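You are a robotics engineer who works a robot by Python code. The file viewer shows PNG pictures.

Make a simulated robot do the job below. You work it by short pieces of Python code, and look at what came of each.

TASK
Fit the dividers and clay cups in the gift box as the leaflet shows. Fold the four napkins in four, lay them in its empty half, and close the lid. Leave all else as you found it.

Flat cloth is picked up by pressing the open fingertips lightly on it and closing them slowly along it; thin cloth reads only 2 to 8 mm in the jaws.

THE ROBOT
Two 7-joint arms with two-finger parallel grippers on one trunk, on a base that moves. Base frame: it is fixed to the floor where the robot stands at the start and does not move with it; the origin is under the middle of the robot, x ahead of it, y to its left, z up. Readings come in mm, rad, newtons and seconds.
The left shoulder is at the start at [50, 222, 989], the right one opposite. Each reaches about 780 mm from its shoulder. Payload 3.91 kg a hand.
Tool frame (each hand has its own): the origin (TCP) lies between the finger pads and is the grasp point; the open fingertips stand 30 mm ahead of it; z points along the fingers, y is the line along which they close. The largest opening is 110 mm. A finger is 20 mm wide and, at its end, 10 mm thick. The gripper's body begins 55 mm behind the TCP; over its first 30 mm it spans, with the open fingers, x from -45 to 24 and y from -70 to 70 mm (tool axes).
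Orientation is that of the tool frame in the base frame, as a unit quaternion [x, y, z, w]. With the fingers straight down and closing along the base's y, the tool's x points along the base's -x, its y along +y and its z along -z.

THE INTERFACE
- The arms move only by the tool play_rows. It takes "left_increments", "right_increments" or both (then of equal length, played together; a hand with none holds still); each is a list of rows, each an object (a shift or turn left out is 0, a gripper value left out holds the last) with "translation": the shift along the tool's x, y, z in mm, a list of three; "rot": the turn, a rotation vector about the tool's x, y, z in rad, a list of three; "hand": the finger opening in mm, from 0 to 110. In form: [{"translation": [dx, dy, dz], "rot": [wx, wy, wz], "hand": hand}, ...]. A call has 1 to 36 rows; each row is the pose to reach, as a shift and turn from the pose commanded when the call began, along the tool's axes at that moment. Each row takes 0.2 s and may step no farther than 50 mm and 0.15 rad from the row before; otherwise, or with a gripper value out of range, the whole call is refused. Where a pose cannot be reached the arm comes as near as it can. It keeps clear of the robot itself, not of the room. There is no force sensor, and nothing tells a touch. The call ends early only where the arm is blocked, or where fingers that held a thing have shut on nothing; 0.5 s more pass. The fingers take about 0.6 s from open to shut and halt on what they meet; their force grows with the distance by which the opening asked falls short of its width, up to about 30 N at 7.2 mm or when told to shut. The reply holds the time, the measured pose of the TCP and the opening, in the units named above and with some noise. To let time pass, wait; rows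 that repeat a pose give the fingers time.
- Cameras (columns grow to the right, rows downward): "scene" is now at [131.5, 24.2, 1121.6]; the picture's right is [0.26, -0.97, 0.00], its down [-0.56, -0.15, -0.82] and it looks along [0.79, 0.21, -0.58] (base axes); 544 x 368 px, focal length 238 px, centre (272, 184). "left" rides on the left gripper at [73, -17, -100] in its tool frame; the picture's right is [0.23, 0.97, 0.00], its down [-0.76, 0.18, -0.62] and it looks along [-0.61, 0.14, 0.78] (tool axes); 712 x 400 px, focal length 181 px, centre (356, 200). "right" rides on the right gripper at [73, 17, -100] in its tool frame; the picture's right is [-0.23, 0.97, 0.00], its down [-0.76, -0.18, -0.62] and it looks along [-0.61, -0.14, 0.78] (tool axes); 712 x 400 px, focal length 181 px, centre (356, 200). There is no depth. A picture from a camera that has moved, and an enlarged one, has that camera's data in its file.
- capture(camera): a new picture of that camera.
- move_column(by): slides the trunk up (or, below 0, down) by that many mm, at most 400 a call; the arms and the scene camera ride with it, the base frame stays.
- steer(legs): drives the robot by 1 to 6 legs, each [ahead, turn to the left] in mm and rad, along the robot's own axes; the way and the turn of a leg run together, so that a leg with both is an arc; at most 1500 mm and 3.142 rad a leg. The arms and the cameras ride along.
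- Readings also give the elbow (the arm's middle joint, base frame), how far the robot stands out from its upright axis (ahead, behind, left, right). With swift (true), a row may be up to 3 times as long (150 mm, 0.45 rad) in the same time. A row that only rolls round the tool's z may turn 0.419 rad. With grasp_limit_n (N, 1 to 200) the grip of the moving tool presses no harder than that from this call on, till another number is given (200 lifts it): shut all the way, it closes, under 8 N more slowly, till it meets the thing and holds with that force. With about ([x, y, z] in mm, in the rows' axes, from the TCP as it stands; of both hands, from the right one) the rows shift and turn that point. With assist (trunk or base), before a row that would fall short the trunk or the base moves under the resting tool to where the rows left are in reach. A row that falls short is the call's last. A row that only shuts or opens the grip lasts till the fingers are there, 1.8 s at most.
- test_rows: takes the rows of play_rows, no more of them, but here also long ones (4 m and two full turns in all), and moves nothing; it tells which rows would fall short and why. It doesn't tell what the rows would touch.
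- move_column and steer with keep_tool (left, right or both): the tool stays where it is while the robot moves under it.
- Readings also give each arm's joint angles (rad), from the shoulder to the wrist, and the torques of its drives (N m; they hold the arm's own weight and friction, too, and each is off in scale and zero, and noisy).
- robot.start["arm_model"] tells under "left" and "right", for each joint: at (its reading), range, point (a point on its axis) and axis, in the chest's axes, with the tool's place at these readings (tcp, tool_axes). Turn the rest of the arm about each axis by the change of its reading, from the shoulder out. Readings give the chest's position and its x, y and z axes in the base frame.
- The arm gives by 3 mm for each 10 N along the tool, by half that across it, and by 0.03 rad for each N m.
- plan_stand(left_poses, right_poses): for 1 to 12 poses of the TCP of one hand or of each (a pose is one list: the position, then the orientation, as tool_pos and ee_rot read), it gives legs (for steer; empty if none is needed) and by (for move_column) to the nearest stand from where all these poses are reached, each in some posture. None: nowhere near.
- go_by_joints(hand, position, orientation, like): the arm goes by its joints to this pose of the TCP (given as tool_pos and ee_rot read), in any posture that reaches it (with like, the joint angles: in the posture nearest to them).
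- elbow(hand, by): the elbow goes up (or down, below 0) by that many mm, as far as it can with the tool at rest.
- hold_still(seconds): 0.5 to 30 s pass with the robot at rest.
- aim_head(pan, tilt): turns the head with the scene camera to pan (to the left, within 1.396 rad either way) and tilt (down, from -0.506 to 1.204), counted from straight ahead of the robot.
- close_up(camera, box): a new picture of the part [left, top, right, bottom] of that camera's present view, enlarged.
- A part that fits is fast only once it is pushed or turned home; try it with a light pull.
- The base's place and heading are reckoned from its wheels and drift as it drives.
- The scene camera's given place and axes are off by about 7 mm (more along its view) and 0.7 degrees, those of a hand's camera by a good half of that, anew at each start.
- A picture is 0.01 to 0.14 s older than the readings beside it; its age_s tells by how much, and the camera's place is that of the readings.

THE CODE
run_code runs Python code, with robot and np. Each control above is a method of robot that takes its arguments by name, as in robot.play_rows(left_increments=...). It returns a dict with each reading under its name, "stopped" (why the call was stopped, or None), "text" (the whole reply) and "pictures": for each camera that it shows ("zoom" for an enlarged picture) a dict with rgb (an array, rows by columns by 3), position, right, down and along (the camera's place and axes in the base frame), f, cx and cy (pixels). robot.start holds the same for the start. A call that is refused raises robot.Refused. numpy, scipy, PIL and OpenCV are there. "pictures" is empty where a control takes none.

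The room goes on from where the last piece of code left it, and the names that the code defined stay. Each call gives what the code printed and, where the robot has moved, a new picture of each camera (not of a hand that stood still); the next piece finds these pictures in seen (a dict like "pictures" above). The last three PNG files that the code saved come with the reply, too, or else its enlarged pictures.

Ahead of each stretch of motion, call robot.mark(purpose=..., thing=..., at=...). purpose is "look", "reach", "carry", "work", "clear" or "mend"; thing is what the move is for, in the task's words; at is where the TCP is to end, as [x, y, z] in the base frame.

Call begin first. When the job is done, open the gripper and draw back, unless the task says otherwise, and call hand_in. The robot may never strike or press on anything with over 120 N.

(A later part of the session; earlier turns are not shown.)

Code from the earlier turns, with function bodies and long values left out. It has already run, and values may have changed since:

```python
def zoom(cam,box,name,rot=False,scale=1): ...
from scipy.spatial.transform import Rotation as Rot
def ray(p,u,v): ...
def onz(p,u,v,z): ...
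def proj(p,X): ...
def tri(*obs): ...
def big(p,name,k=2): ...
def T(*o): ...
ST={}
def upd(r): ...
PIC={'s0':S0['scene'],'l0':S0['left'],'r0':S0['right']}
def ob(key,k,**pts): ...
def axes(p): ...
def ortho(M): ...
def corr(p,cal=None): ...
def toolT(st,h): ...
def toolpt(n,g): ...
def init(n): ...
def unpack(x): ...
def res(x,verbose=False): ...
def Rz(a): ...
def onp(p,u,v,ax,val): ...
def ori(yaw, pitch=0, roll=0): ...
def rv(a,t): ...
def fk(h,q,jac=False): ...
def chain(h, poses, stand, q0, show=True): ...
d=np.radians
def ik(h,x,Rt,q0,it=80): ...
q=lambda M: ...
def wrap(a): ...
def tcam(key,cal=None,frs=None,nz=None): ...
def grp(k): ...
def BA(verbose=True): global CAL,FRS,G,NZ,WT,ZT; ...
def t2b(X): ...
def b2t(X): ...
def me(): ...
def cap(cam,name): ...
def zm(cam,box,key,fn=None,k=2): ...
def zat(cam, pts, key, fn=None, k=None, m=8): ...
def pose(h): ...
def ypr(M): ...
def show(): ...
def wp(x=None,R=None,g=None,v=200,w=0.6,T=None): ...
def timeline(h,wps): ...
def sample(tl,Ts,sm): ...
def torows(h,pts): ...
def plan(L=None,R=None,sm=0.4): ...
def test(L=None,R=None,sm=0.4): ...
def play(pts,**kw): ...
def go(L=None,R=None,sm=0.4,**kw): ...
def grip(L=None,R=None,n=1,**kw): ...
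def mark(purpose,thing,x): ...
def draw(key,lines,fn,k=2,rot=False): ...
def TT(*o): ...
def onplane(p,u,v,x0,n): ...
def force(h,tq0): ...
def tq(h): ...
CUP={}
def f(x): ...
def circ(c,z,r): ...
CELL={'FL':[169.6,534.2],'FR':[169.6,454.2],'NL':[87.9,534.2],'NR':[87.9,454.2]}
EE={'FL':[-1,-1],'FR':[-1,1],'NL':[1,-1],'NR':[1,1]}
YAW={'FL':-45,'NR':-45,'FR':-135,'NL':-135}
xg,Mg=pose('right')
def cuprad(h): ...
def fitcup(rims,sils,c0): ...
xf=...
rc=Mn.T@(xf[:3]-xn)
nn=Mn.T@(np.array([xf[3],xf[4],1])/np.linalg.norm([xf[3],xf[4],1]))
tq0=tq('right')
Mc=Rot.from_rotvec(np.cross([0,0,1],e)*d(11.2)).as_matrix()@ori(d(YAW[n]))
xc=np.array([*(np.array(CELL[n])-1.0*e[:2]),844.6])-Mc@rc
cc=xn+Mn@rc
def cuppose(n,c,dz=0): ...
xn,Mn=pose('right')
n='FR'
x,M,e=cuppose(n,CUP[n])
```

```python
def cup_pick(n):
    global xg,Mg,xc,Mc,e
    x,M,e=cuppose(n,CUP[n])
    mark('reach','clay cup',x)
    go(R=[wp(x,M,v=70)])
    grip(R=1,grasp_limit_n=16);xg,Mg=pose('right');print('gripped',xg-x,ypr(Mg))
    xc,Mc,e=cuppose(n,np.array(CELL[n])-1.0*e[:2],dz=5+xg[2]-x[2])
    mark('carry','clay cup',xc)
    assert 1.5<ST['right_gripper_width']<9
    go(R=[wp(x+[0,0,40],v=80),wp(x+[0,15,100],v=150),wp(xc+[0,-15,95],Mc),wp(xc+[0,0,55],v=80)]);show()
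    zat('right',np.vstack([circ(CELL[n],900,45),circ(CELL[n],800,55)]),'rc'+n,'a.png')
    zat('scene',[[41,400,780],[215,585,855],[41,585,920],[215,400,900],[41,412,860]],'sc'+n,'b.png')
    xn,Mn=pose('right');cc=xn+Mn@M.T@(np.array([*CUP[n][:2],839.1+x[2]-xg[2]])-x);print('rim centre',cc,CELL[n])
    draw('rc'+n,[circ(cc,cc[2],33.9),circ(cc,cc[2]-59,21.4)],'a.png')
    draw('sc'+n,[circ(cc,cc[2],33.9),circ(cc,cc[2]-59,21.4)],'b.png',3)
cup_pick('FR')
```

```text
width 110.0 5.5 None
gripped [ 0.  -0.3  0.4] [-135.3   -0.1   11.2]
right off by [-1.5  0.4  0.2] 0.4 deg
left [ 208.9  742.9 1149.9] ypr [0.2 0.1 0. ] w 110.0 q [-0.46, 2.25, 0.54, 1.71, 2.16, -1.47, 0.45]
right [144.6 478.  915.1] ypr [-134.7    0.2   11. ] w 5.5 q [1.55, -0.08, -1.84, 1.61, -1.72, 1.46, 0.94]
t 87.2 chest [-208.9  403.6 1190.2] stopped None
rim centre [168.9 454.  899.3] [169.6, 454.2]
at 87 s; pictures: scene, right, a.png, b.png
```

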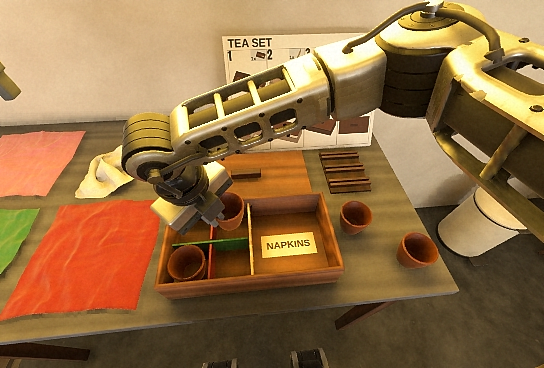

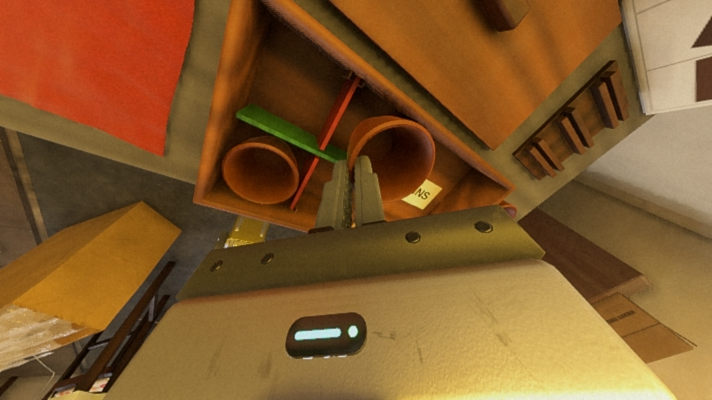

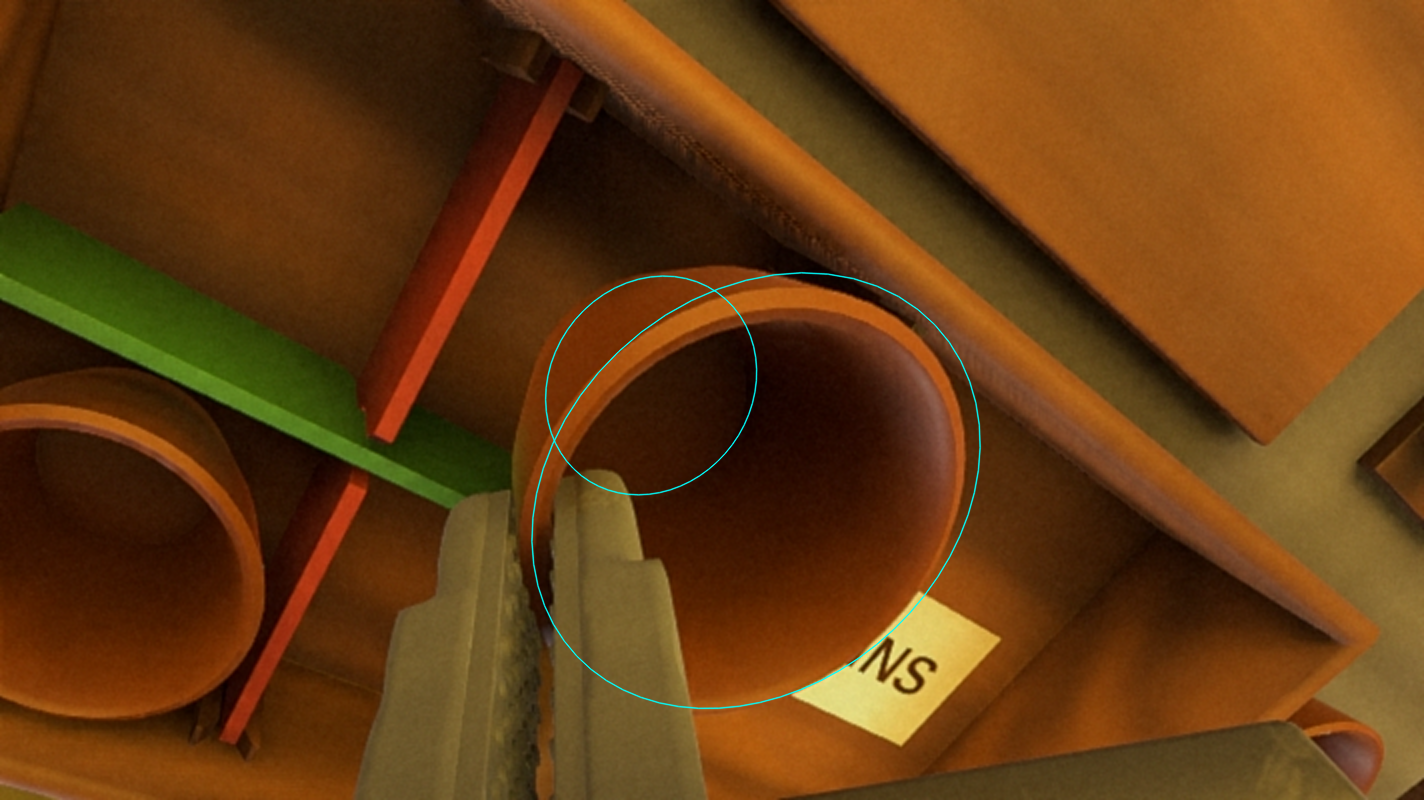

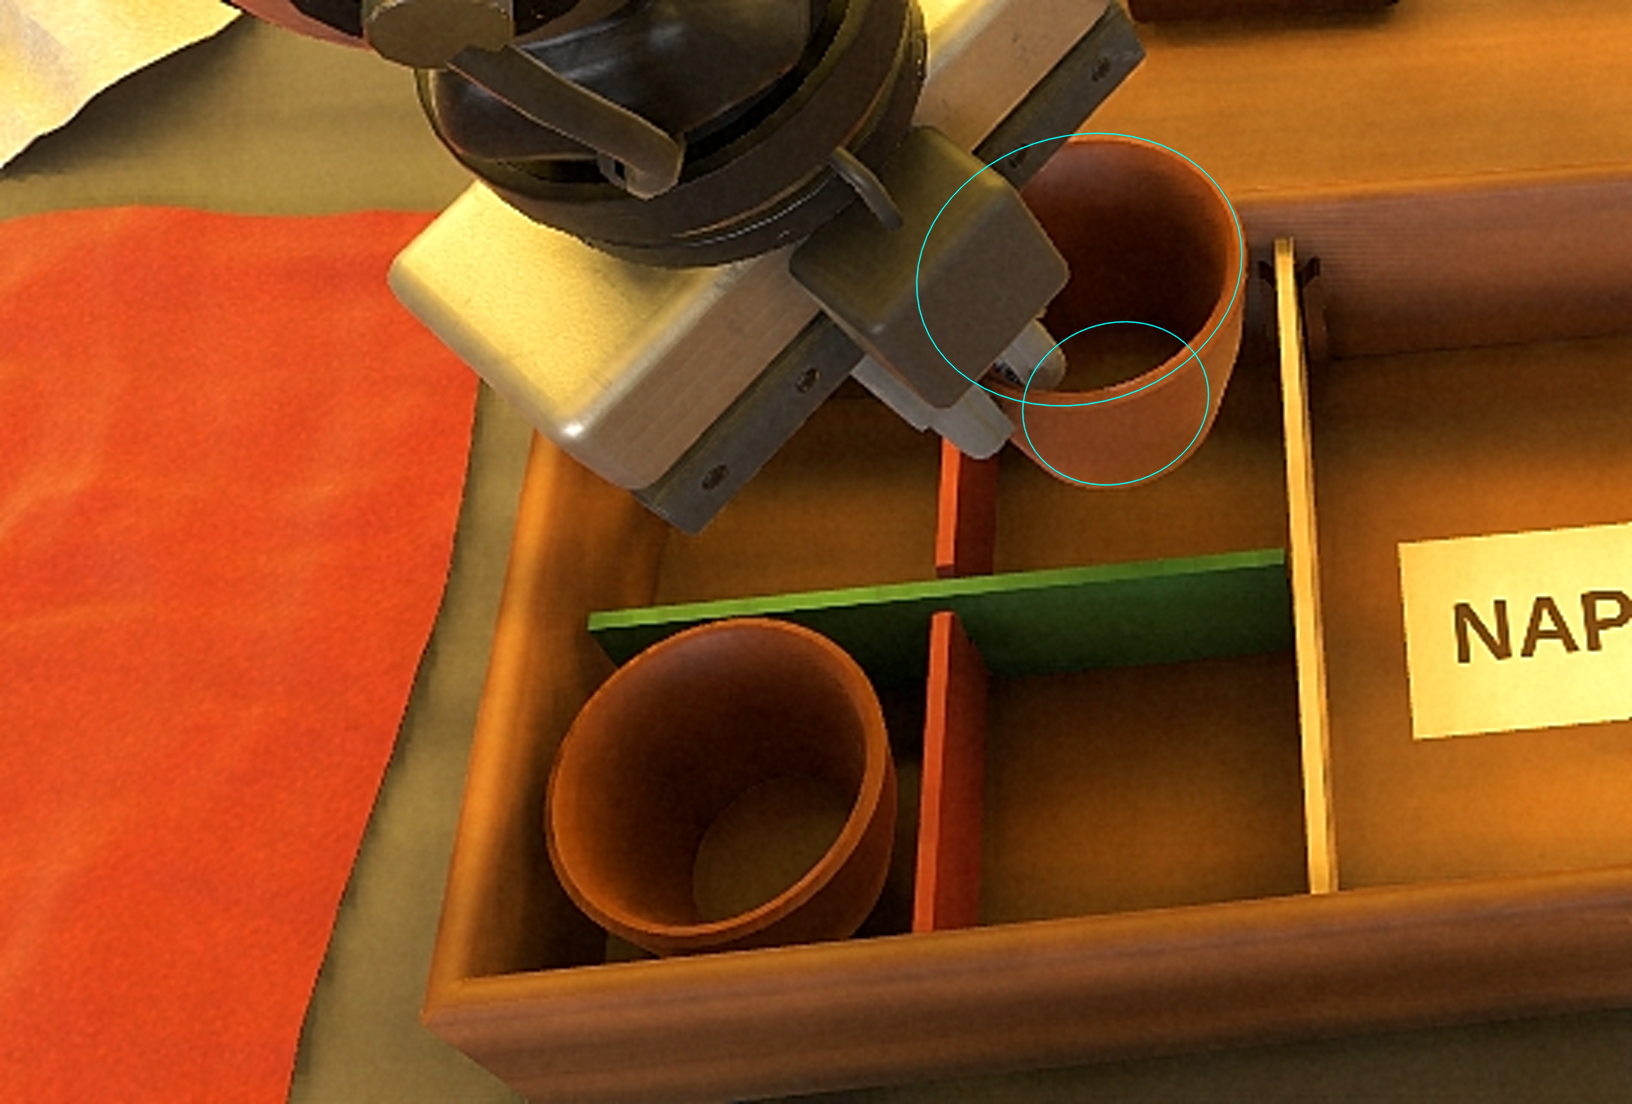

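```python
def cup_place(nxt):
    tq0=tq('right');mark('carry','clay cup',xc)
    go(R=[wp(xc+[0,0,10],Mc,v=50),wp(xc+[0,0,-0.5],v=20)]);xn,Mn=pose('right');print('placed',xn-xc,force('right',tq0))
    assert abs(xn[2]-xc[2])<3.5
    mark('clear','clay cup',xn+[0,0,60]);grip(R=11)
    if nxt:
        x,M,e=cuppose(nxt,CUP[nxt]);mark('reach','clay cup',x)
        go(R=[wp(xn-25*Mn[:,2],v=60),wp(xn-25*Mn[:,2]+[0,-5,45],g=22,v=150),wp(x+[0,14,72],M),wp(x-35*M[:,2],v=100)]);show()
        zat('right',np.vstack([circ(CUP[nxt],839,45),circ(CUP[nxt],780,30)]),'rp'+nxt,'a.png')
        zat('scene',[[41,400,780],[215,585,855],[41,585,855],[215,400,860],[41,412,860]],'sp'+nxt,'b.png')
        draw('rp'+nxt,[circ(CUP[nxt],839.1,33.9),circ(CUP[nxt],839.1,30.5)],'a.png')
xc=xc+[0.3,0,0]
cup_place('FL')
```

```text
right off by [0.1 0.8 1.6] 0.3 deg
placed [0.1 0.8 1.1] [-0.5 -0.3 -6.3]
width 110.0 11.3 None
left [ 208.8  742.9 1149.9] ypr [0.2 0.1 0. ] w 110.0 q [-0.45, 2.25, 0.54, 1.71, 2.17, -1.47, 0.44]
right [133.  150.9 888.8] ypr [-45.4  -0.1  11.2] w 22.2 q [1.67, 1.24, -2.13, 2.23, -1.9, 1.0, -1.28]
t 94.7 chest [-208.9  403.6 1188. ] stopped None
at 95 s; pictures: scene, right, b.png, a.png
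```

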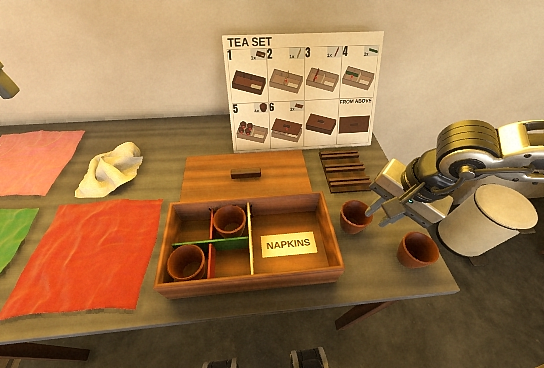

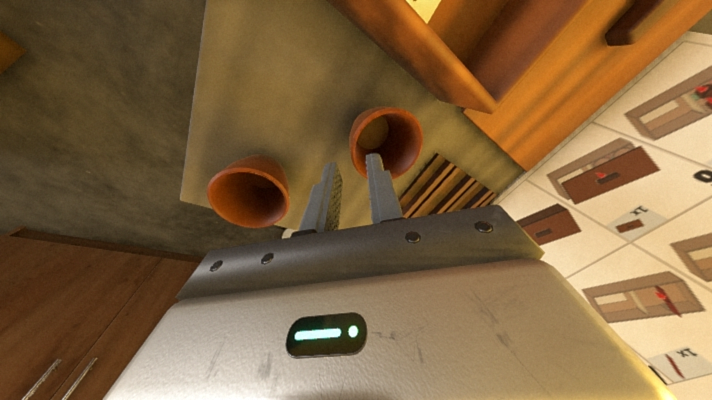

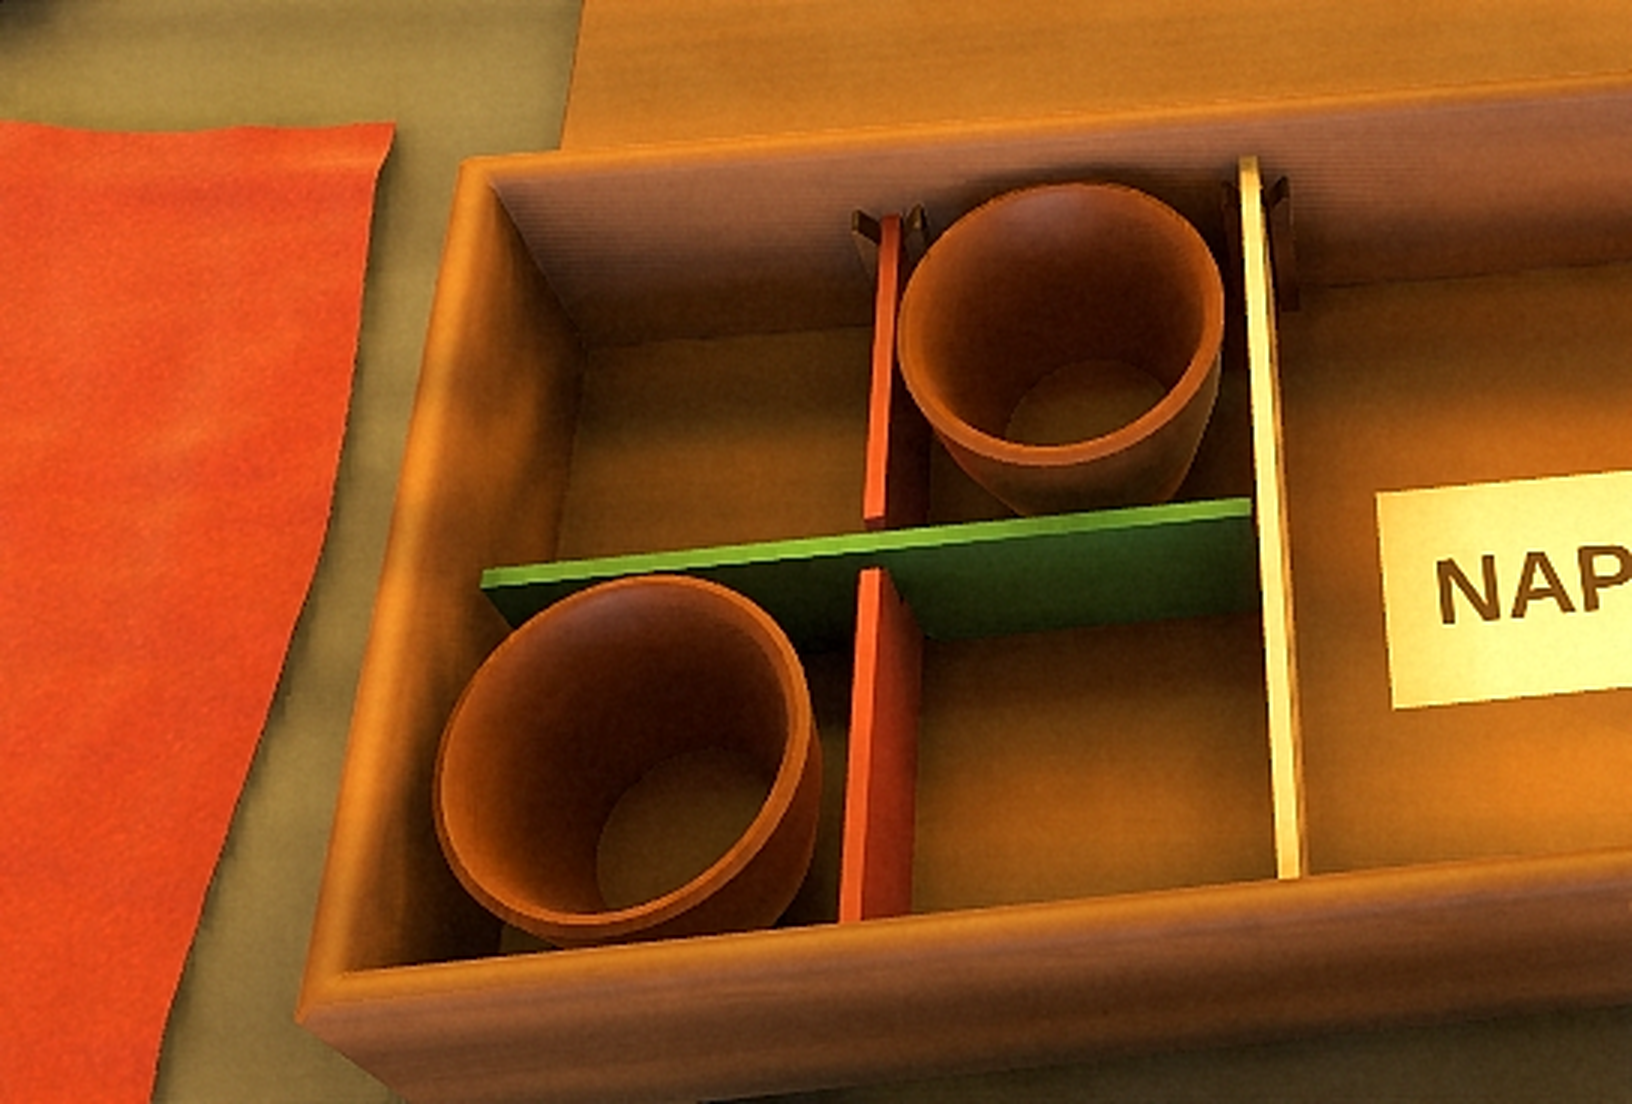

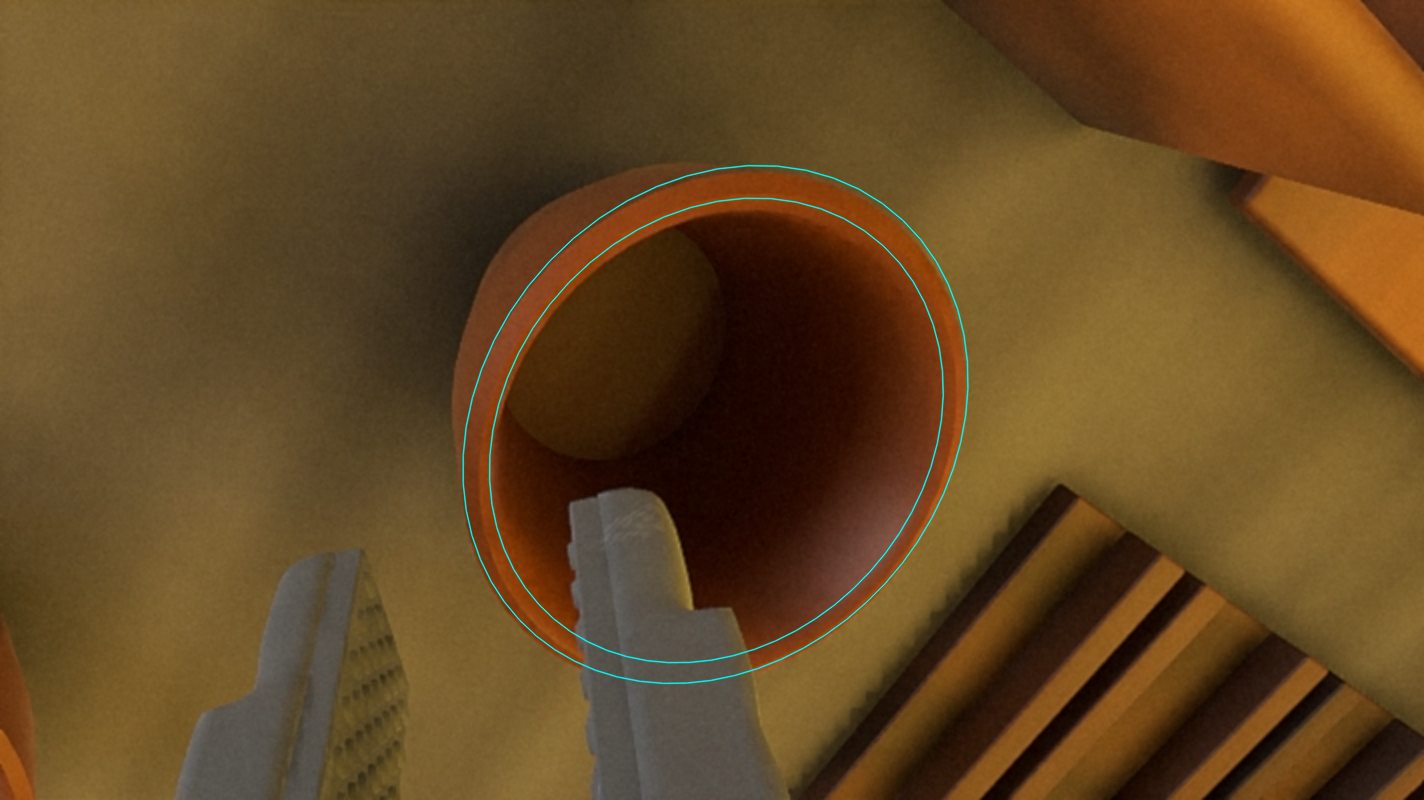

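```python
cup_pick('FL')
```

```text
width 110.0 5.1 None
gripped [-0.8  0.2  0.2] [-44.8  -0.   10.8]
left [ 208.9  743.  1149.8] ypr [0.2 0.1 0. ] w 110.0 q [-0.45, 2.25, 0.54, 1.71, 2.17, -1.48, 0.44]
right [146.8 510.7 914.2] ypr [-45.   -0.1  10.7] w 5.1 q [1.58, -0.03, -1.87, 1.67, -1.75, 1.17, -0.6]
t 101.1 chest [-208.8  403.6 1187.6] stopped None
rim centre [170.8 534.8 898.4] [169.6, 534.2]
at 101 s; pictures: scene, right, a.png, b.png
```

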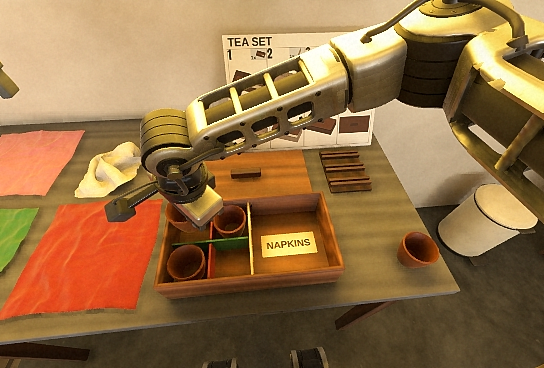

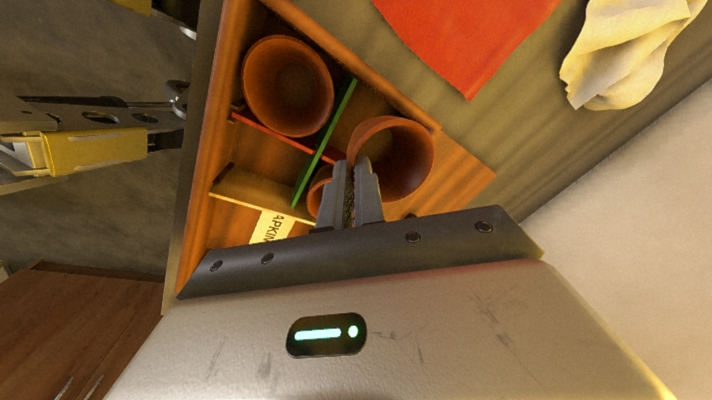

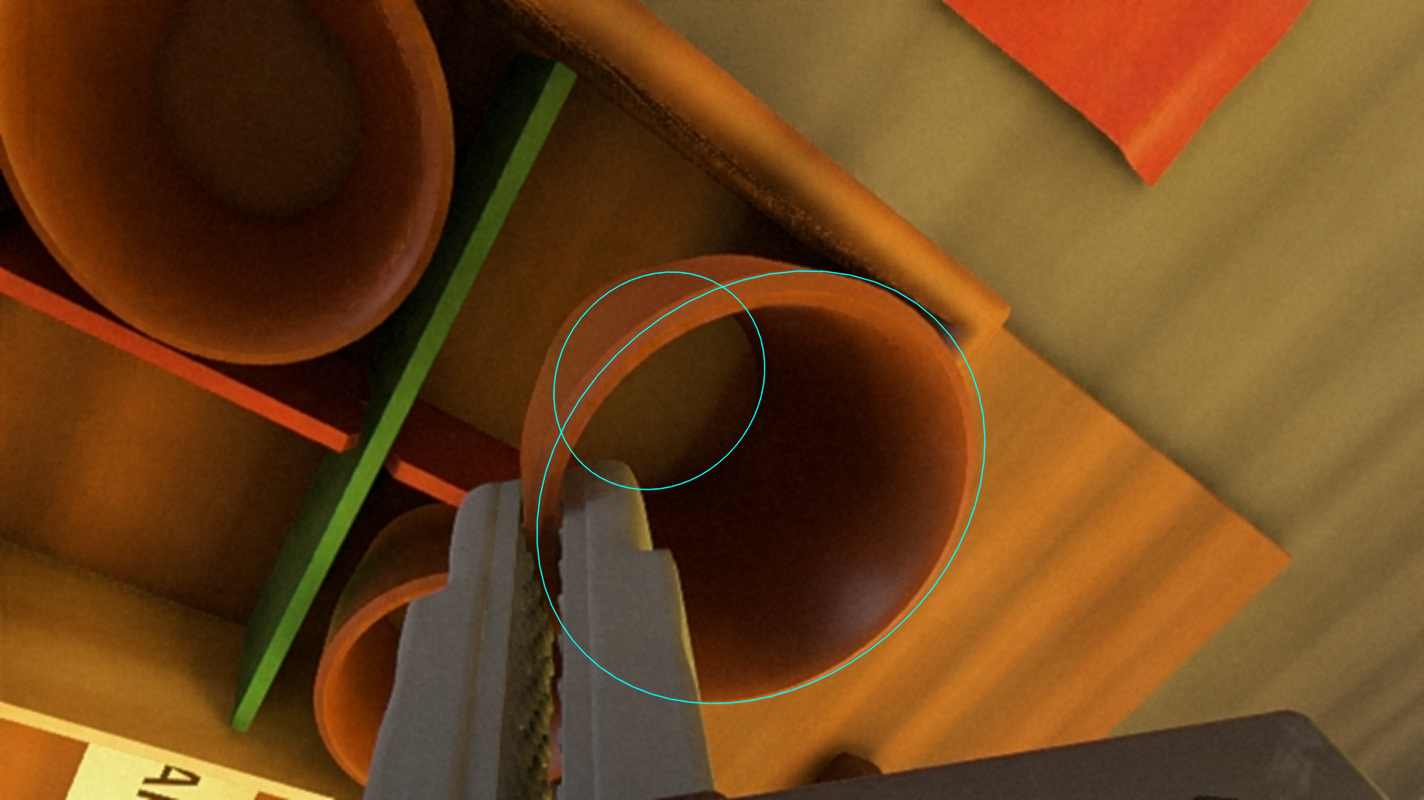

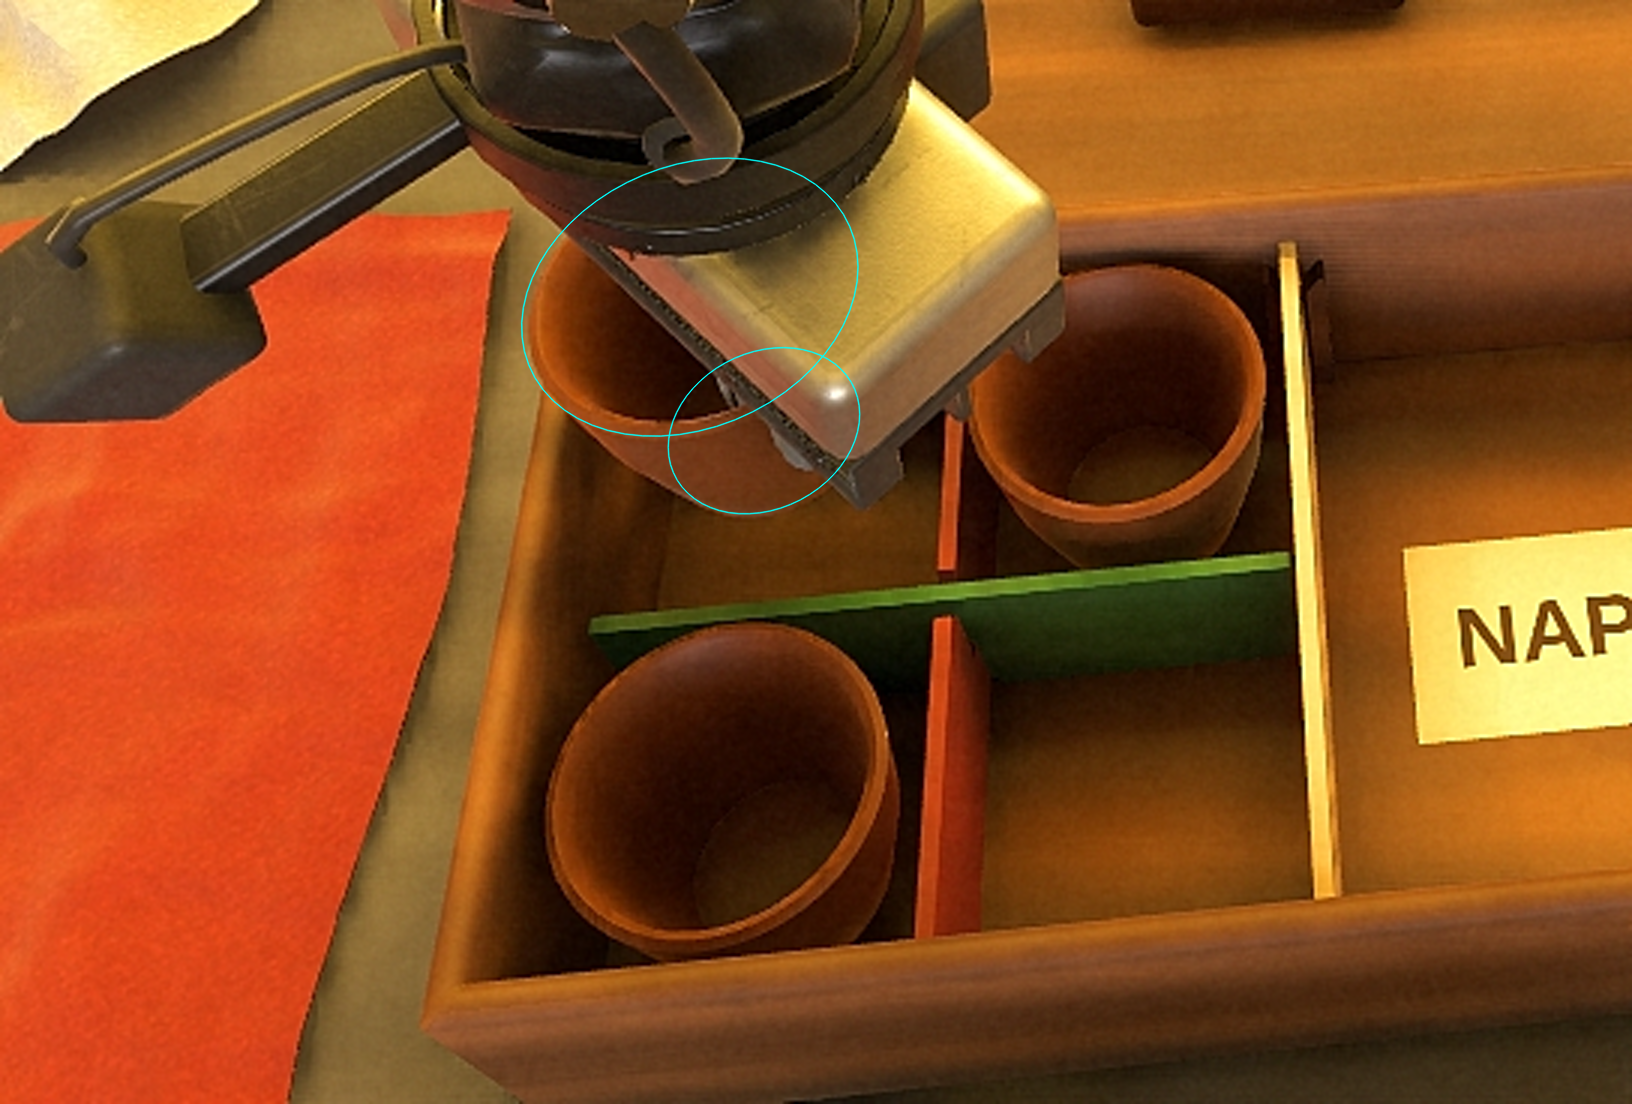

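```python
xc=xc+[0,0,0.5];cup_place('NR')
```

```text
placed [-0.6  0.1  0.4] [-0.   1.4 -2.9]
width 110.0 10.9 None
right off by [-0.6  0.2  1.6] 0.2 deg
left [ 208.7  742.8 1150. ] ypr [0.2 0.1 0. ] w 110.0 q [-0.45, 2.25, 0.54, 1.71, 2.17, -1.48, 0.44]
right [101.7 106.9 890.5] ypr [-45.1   0.1 -10.9] w 21.8 q [1.71, 1.16, -2.16, 2.17, -1.74, 1.35, -1.33]
t 108.0 chest [-209.   403.5 1188. ] stopped None
at 108 s; pictures: scene, right, b.png, a.png
```

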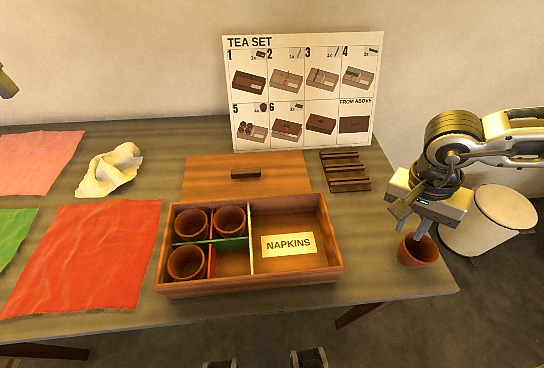

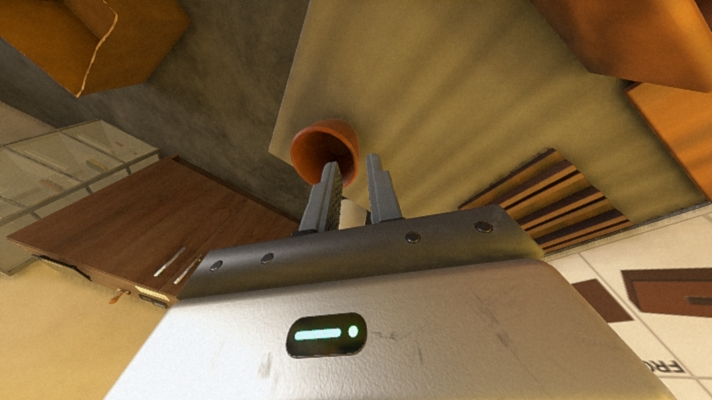

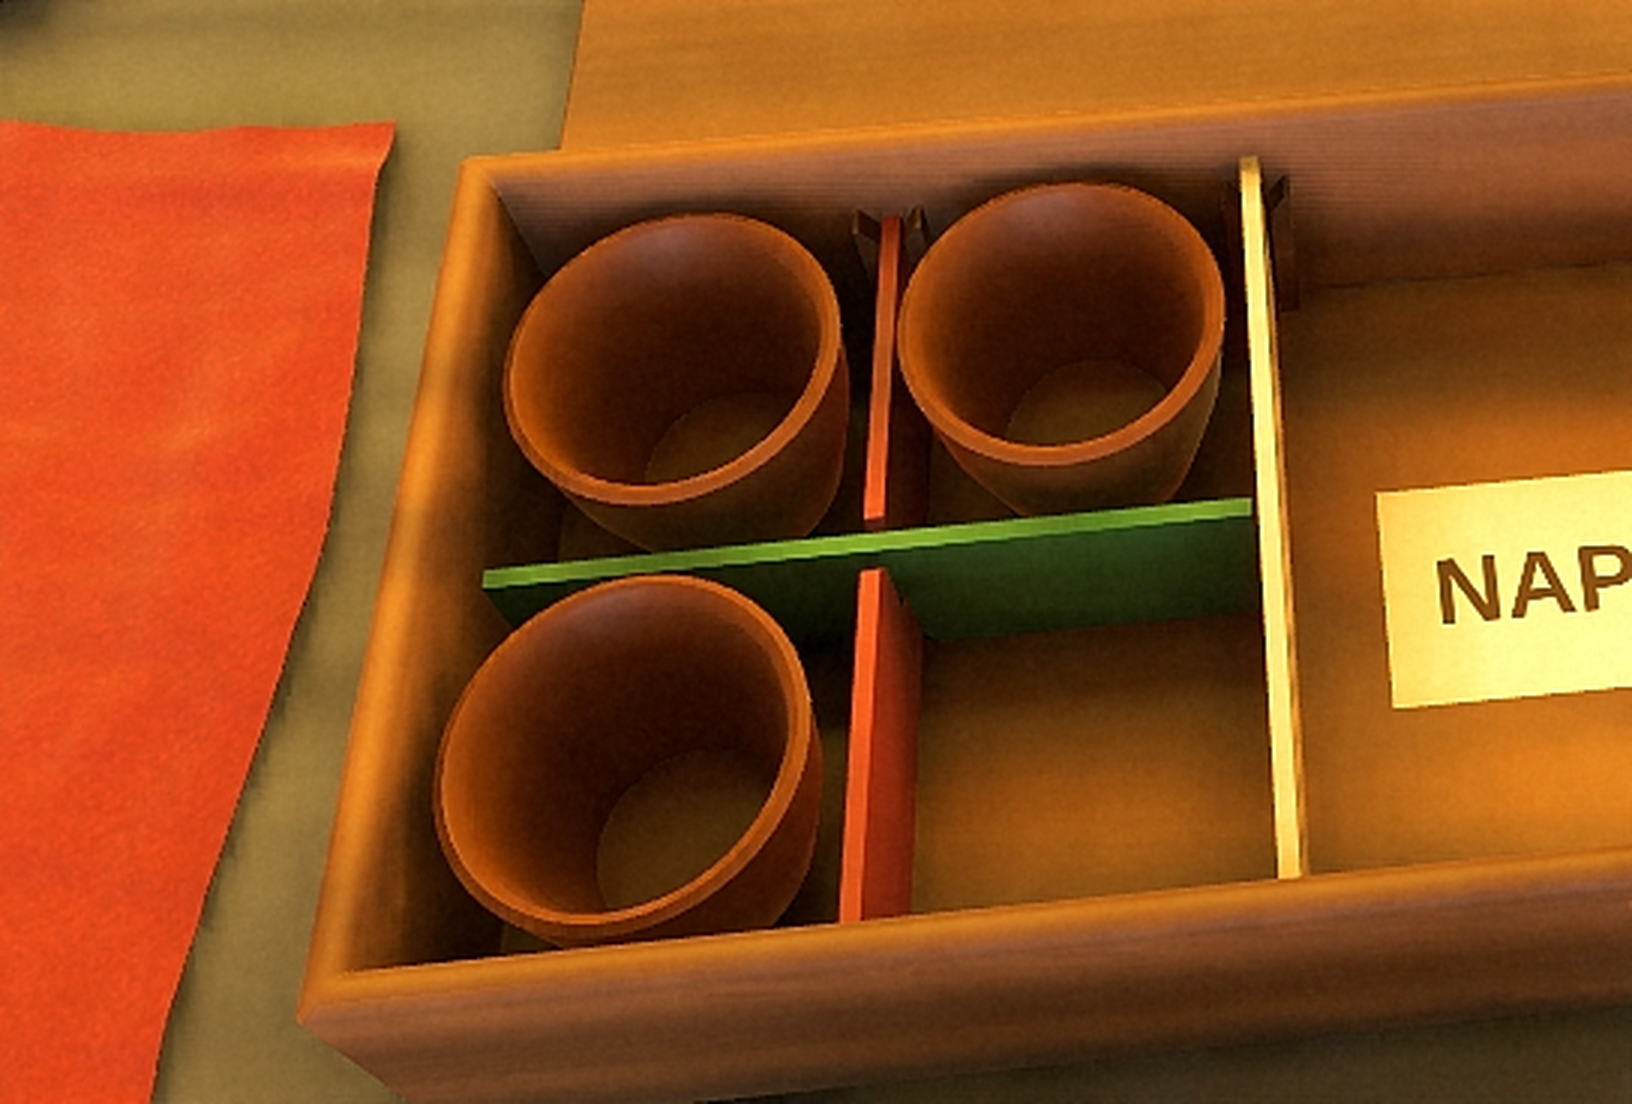

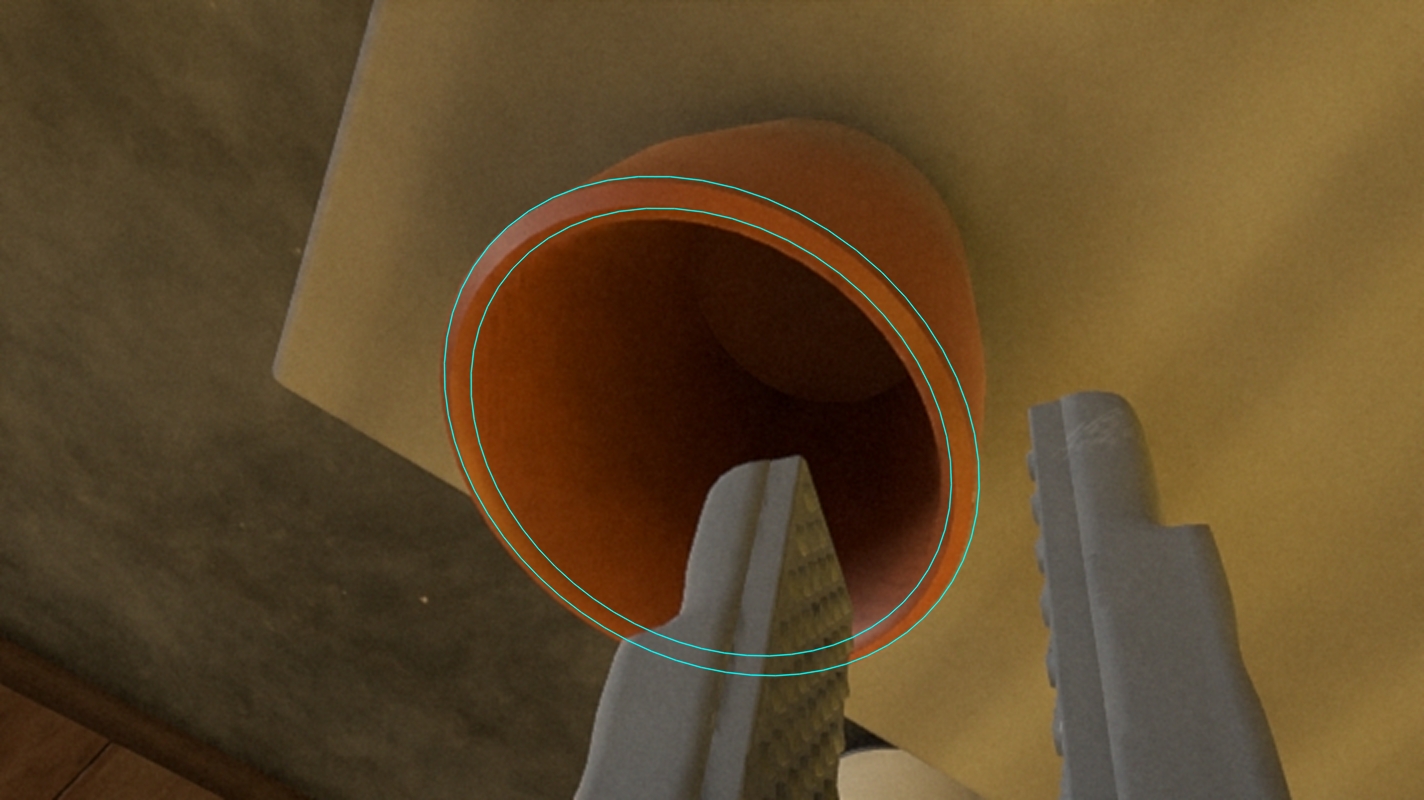

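```python
cup_pick('NR')
```

```text
width 110.0 5.9 None
gripped [-0.2 -0.2 -0.1] [-45.1   0.2 -11. ]
right off by [-1.7  0.5 -0.2] 0.3 deg
left [ 208.9  743.  1149.9] ypr [0.2 0.1 0. ] w 110.0 q [-0.45, 2.25, 0.54, 1.71, 2.17, -1.48, 0.44]
right [109.7 478.2 914.2] ypr [-44.7   0.  -11.1] w 5.9 q [1.57, -0.09, -1.86, 1.56, -1.42, 1.42, -0.75]
t 114.4 chest [-208.8  403.6 1187.9] stopped None
rim centre [ 85.6 453.9 899. ] [87.9, 454.2]
at 114 s; pictures: scene, right, a.png, b.png
```

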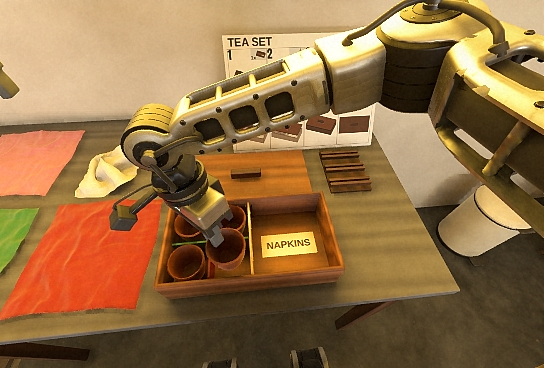

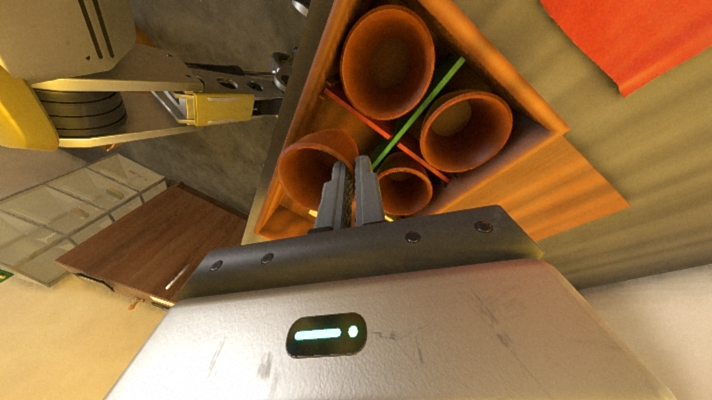

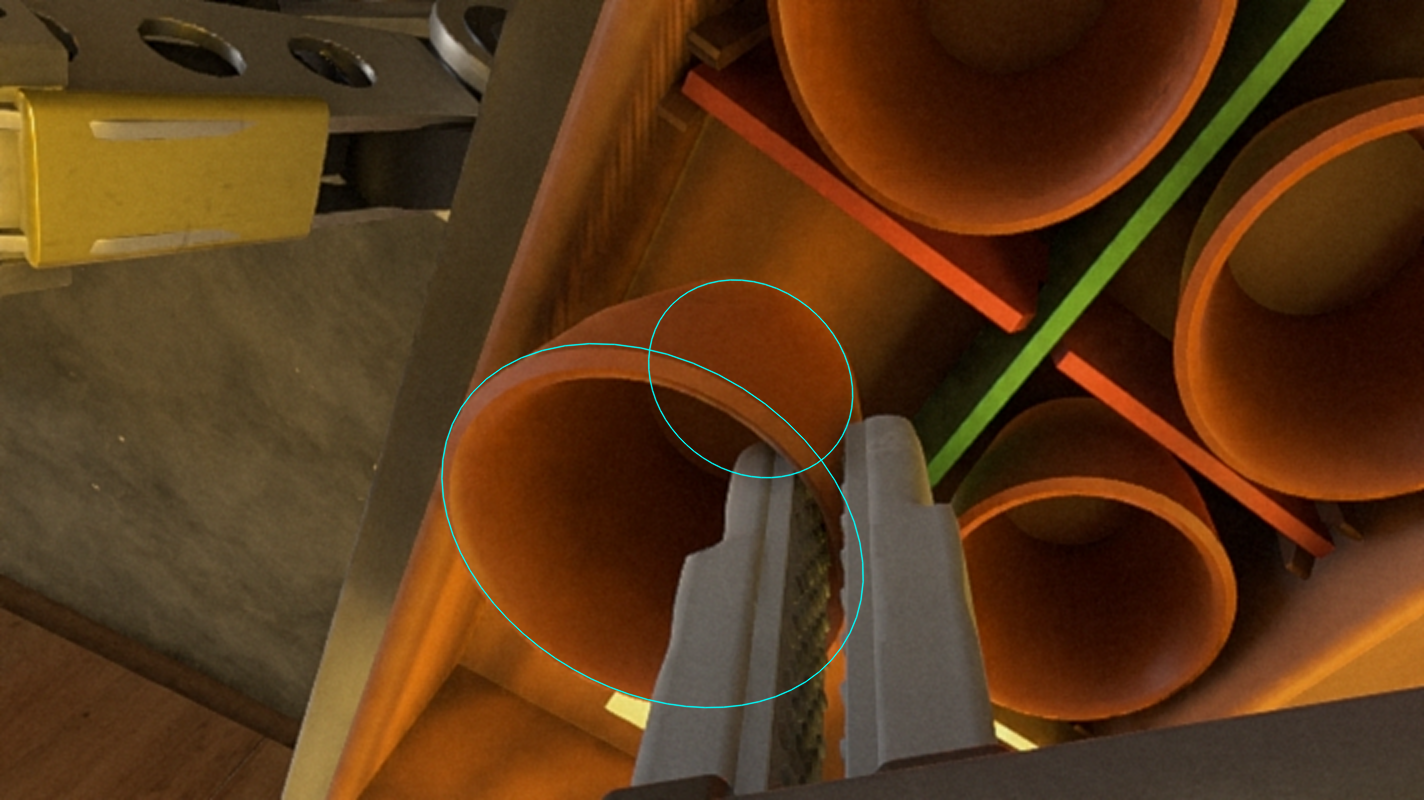

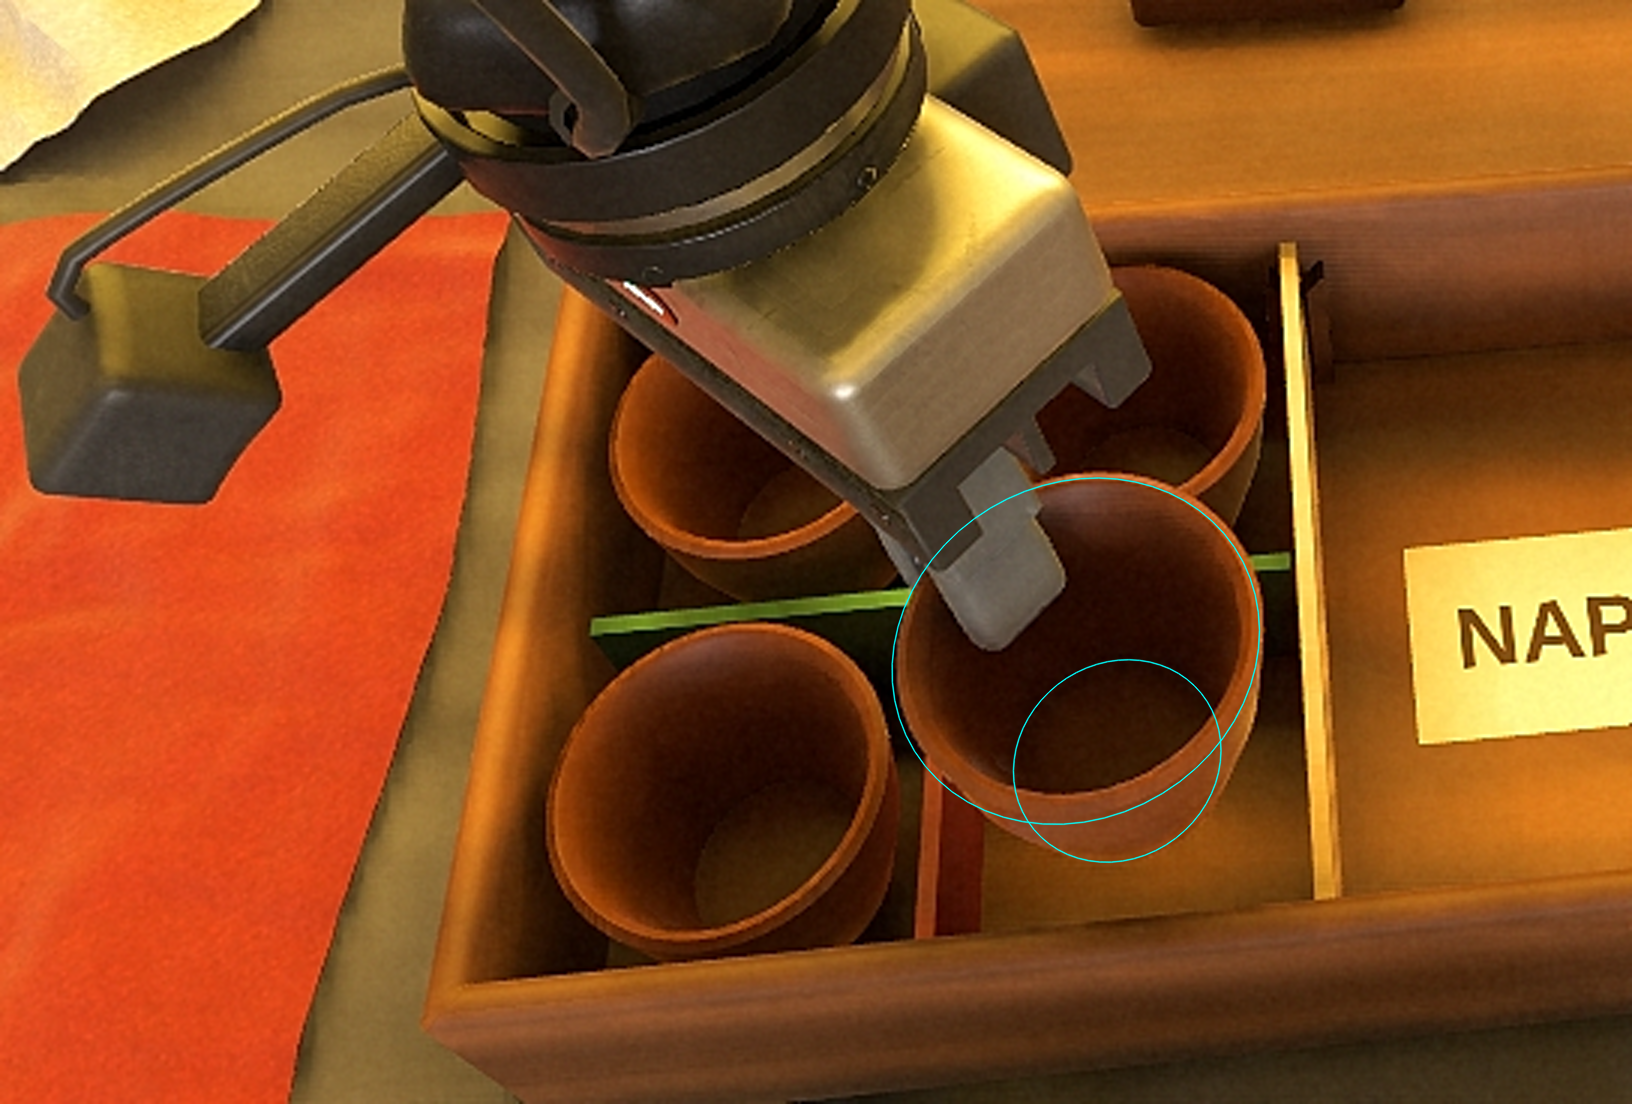

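```python
xc=xc+[0.3,0,0.5];cup_place(None)
xn,Mn=pose('right');tgt=np.array([70,175,985.])
mark('clear','clay cup',tgt)
go(R=[wp(xn-25*Mn[:,2],v=60),wp(xn-25*Mn[:,2]+[0,-5,50],g=34,v=150),wp(tgt,ori(d(-90)))]);show()
zat('scene',[[41,246,780],[215,585,855],[41,585,855],[215,246,860],[41,246,860]],'s20_a','a.png')
cap('right','r20');big(PIC['r20'],'b.png')
big(PIC['rcFL'],'tmp.png')
for k in('r15_a','r12_a'): pass
```

```text
placed [0.2 0.3 0.5] [-0.2  2.6 -4.8]
width 110.0 10.9 None
left [ 208.8  743.  1149.8] ypr [ 0.2  0.1 -0.1] w 110.0 q [-0.45, 2.25, 0.54, 1.71, 2.17, -1.47, 0.44]
right [ 69.6 174.4 984.8] ypr [-89.8  -0.2  -0. ] w 33.9 q [1.88, 1.21, -1.97, 2.48, -1.59, 1.42, -0.32]
t 120.5 chest [-208.9  403.6 1188. ] stopped None
at 120 s; pictures: scene, right, a.png, b.png, tmp.png
```

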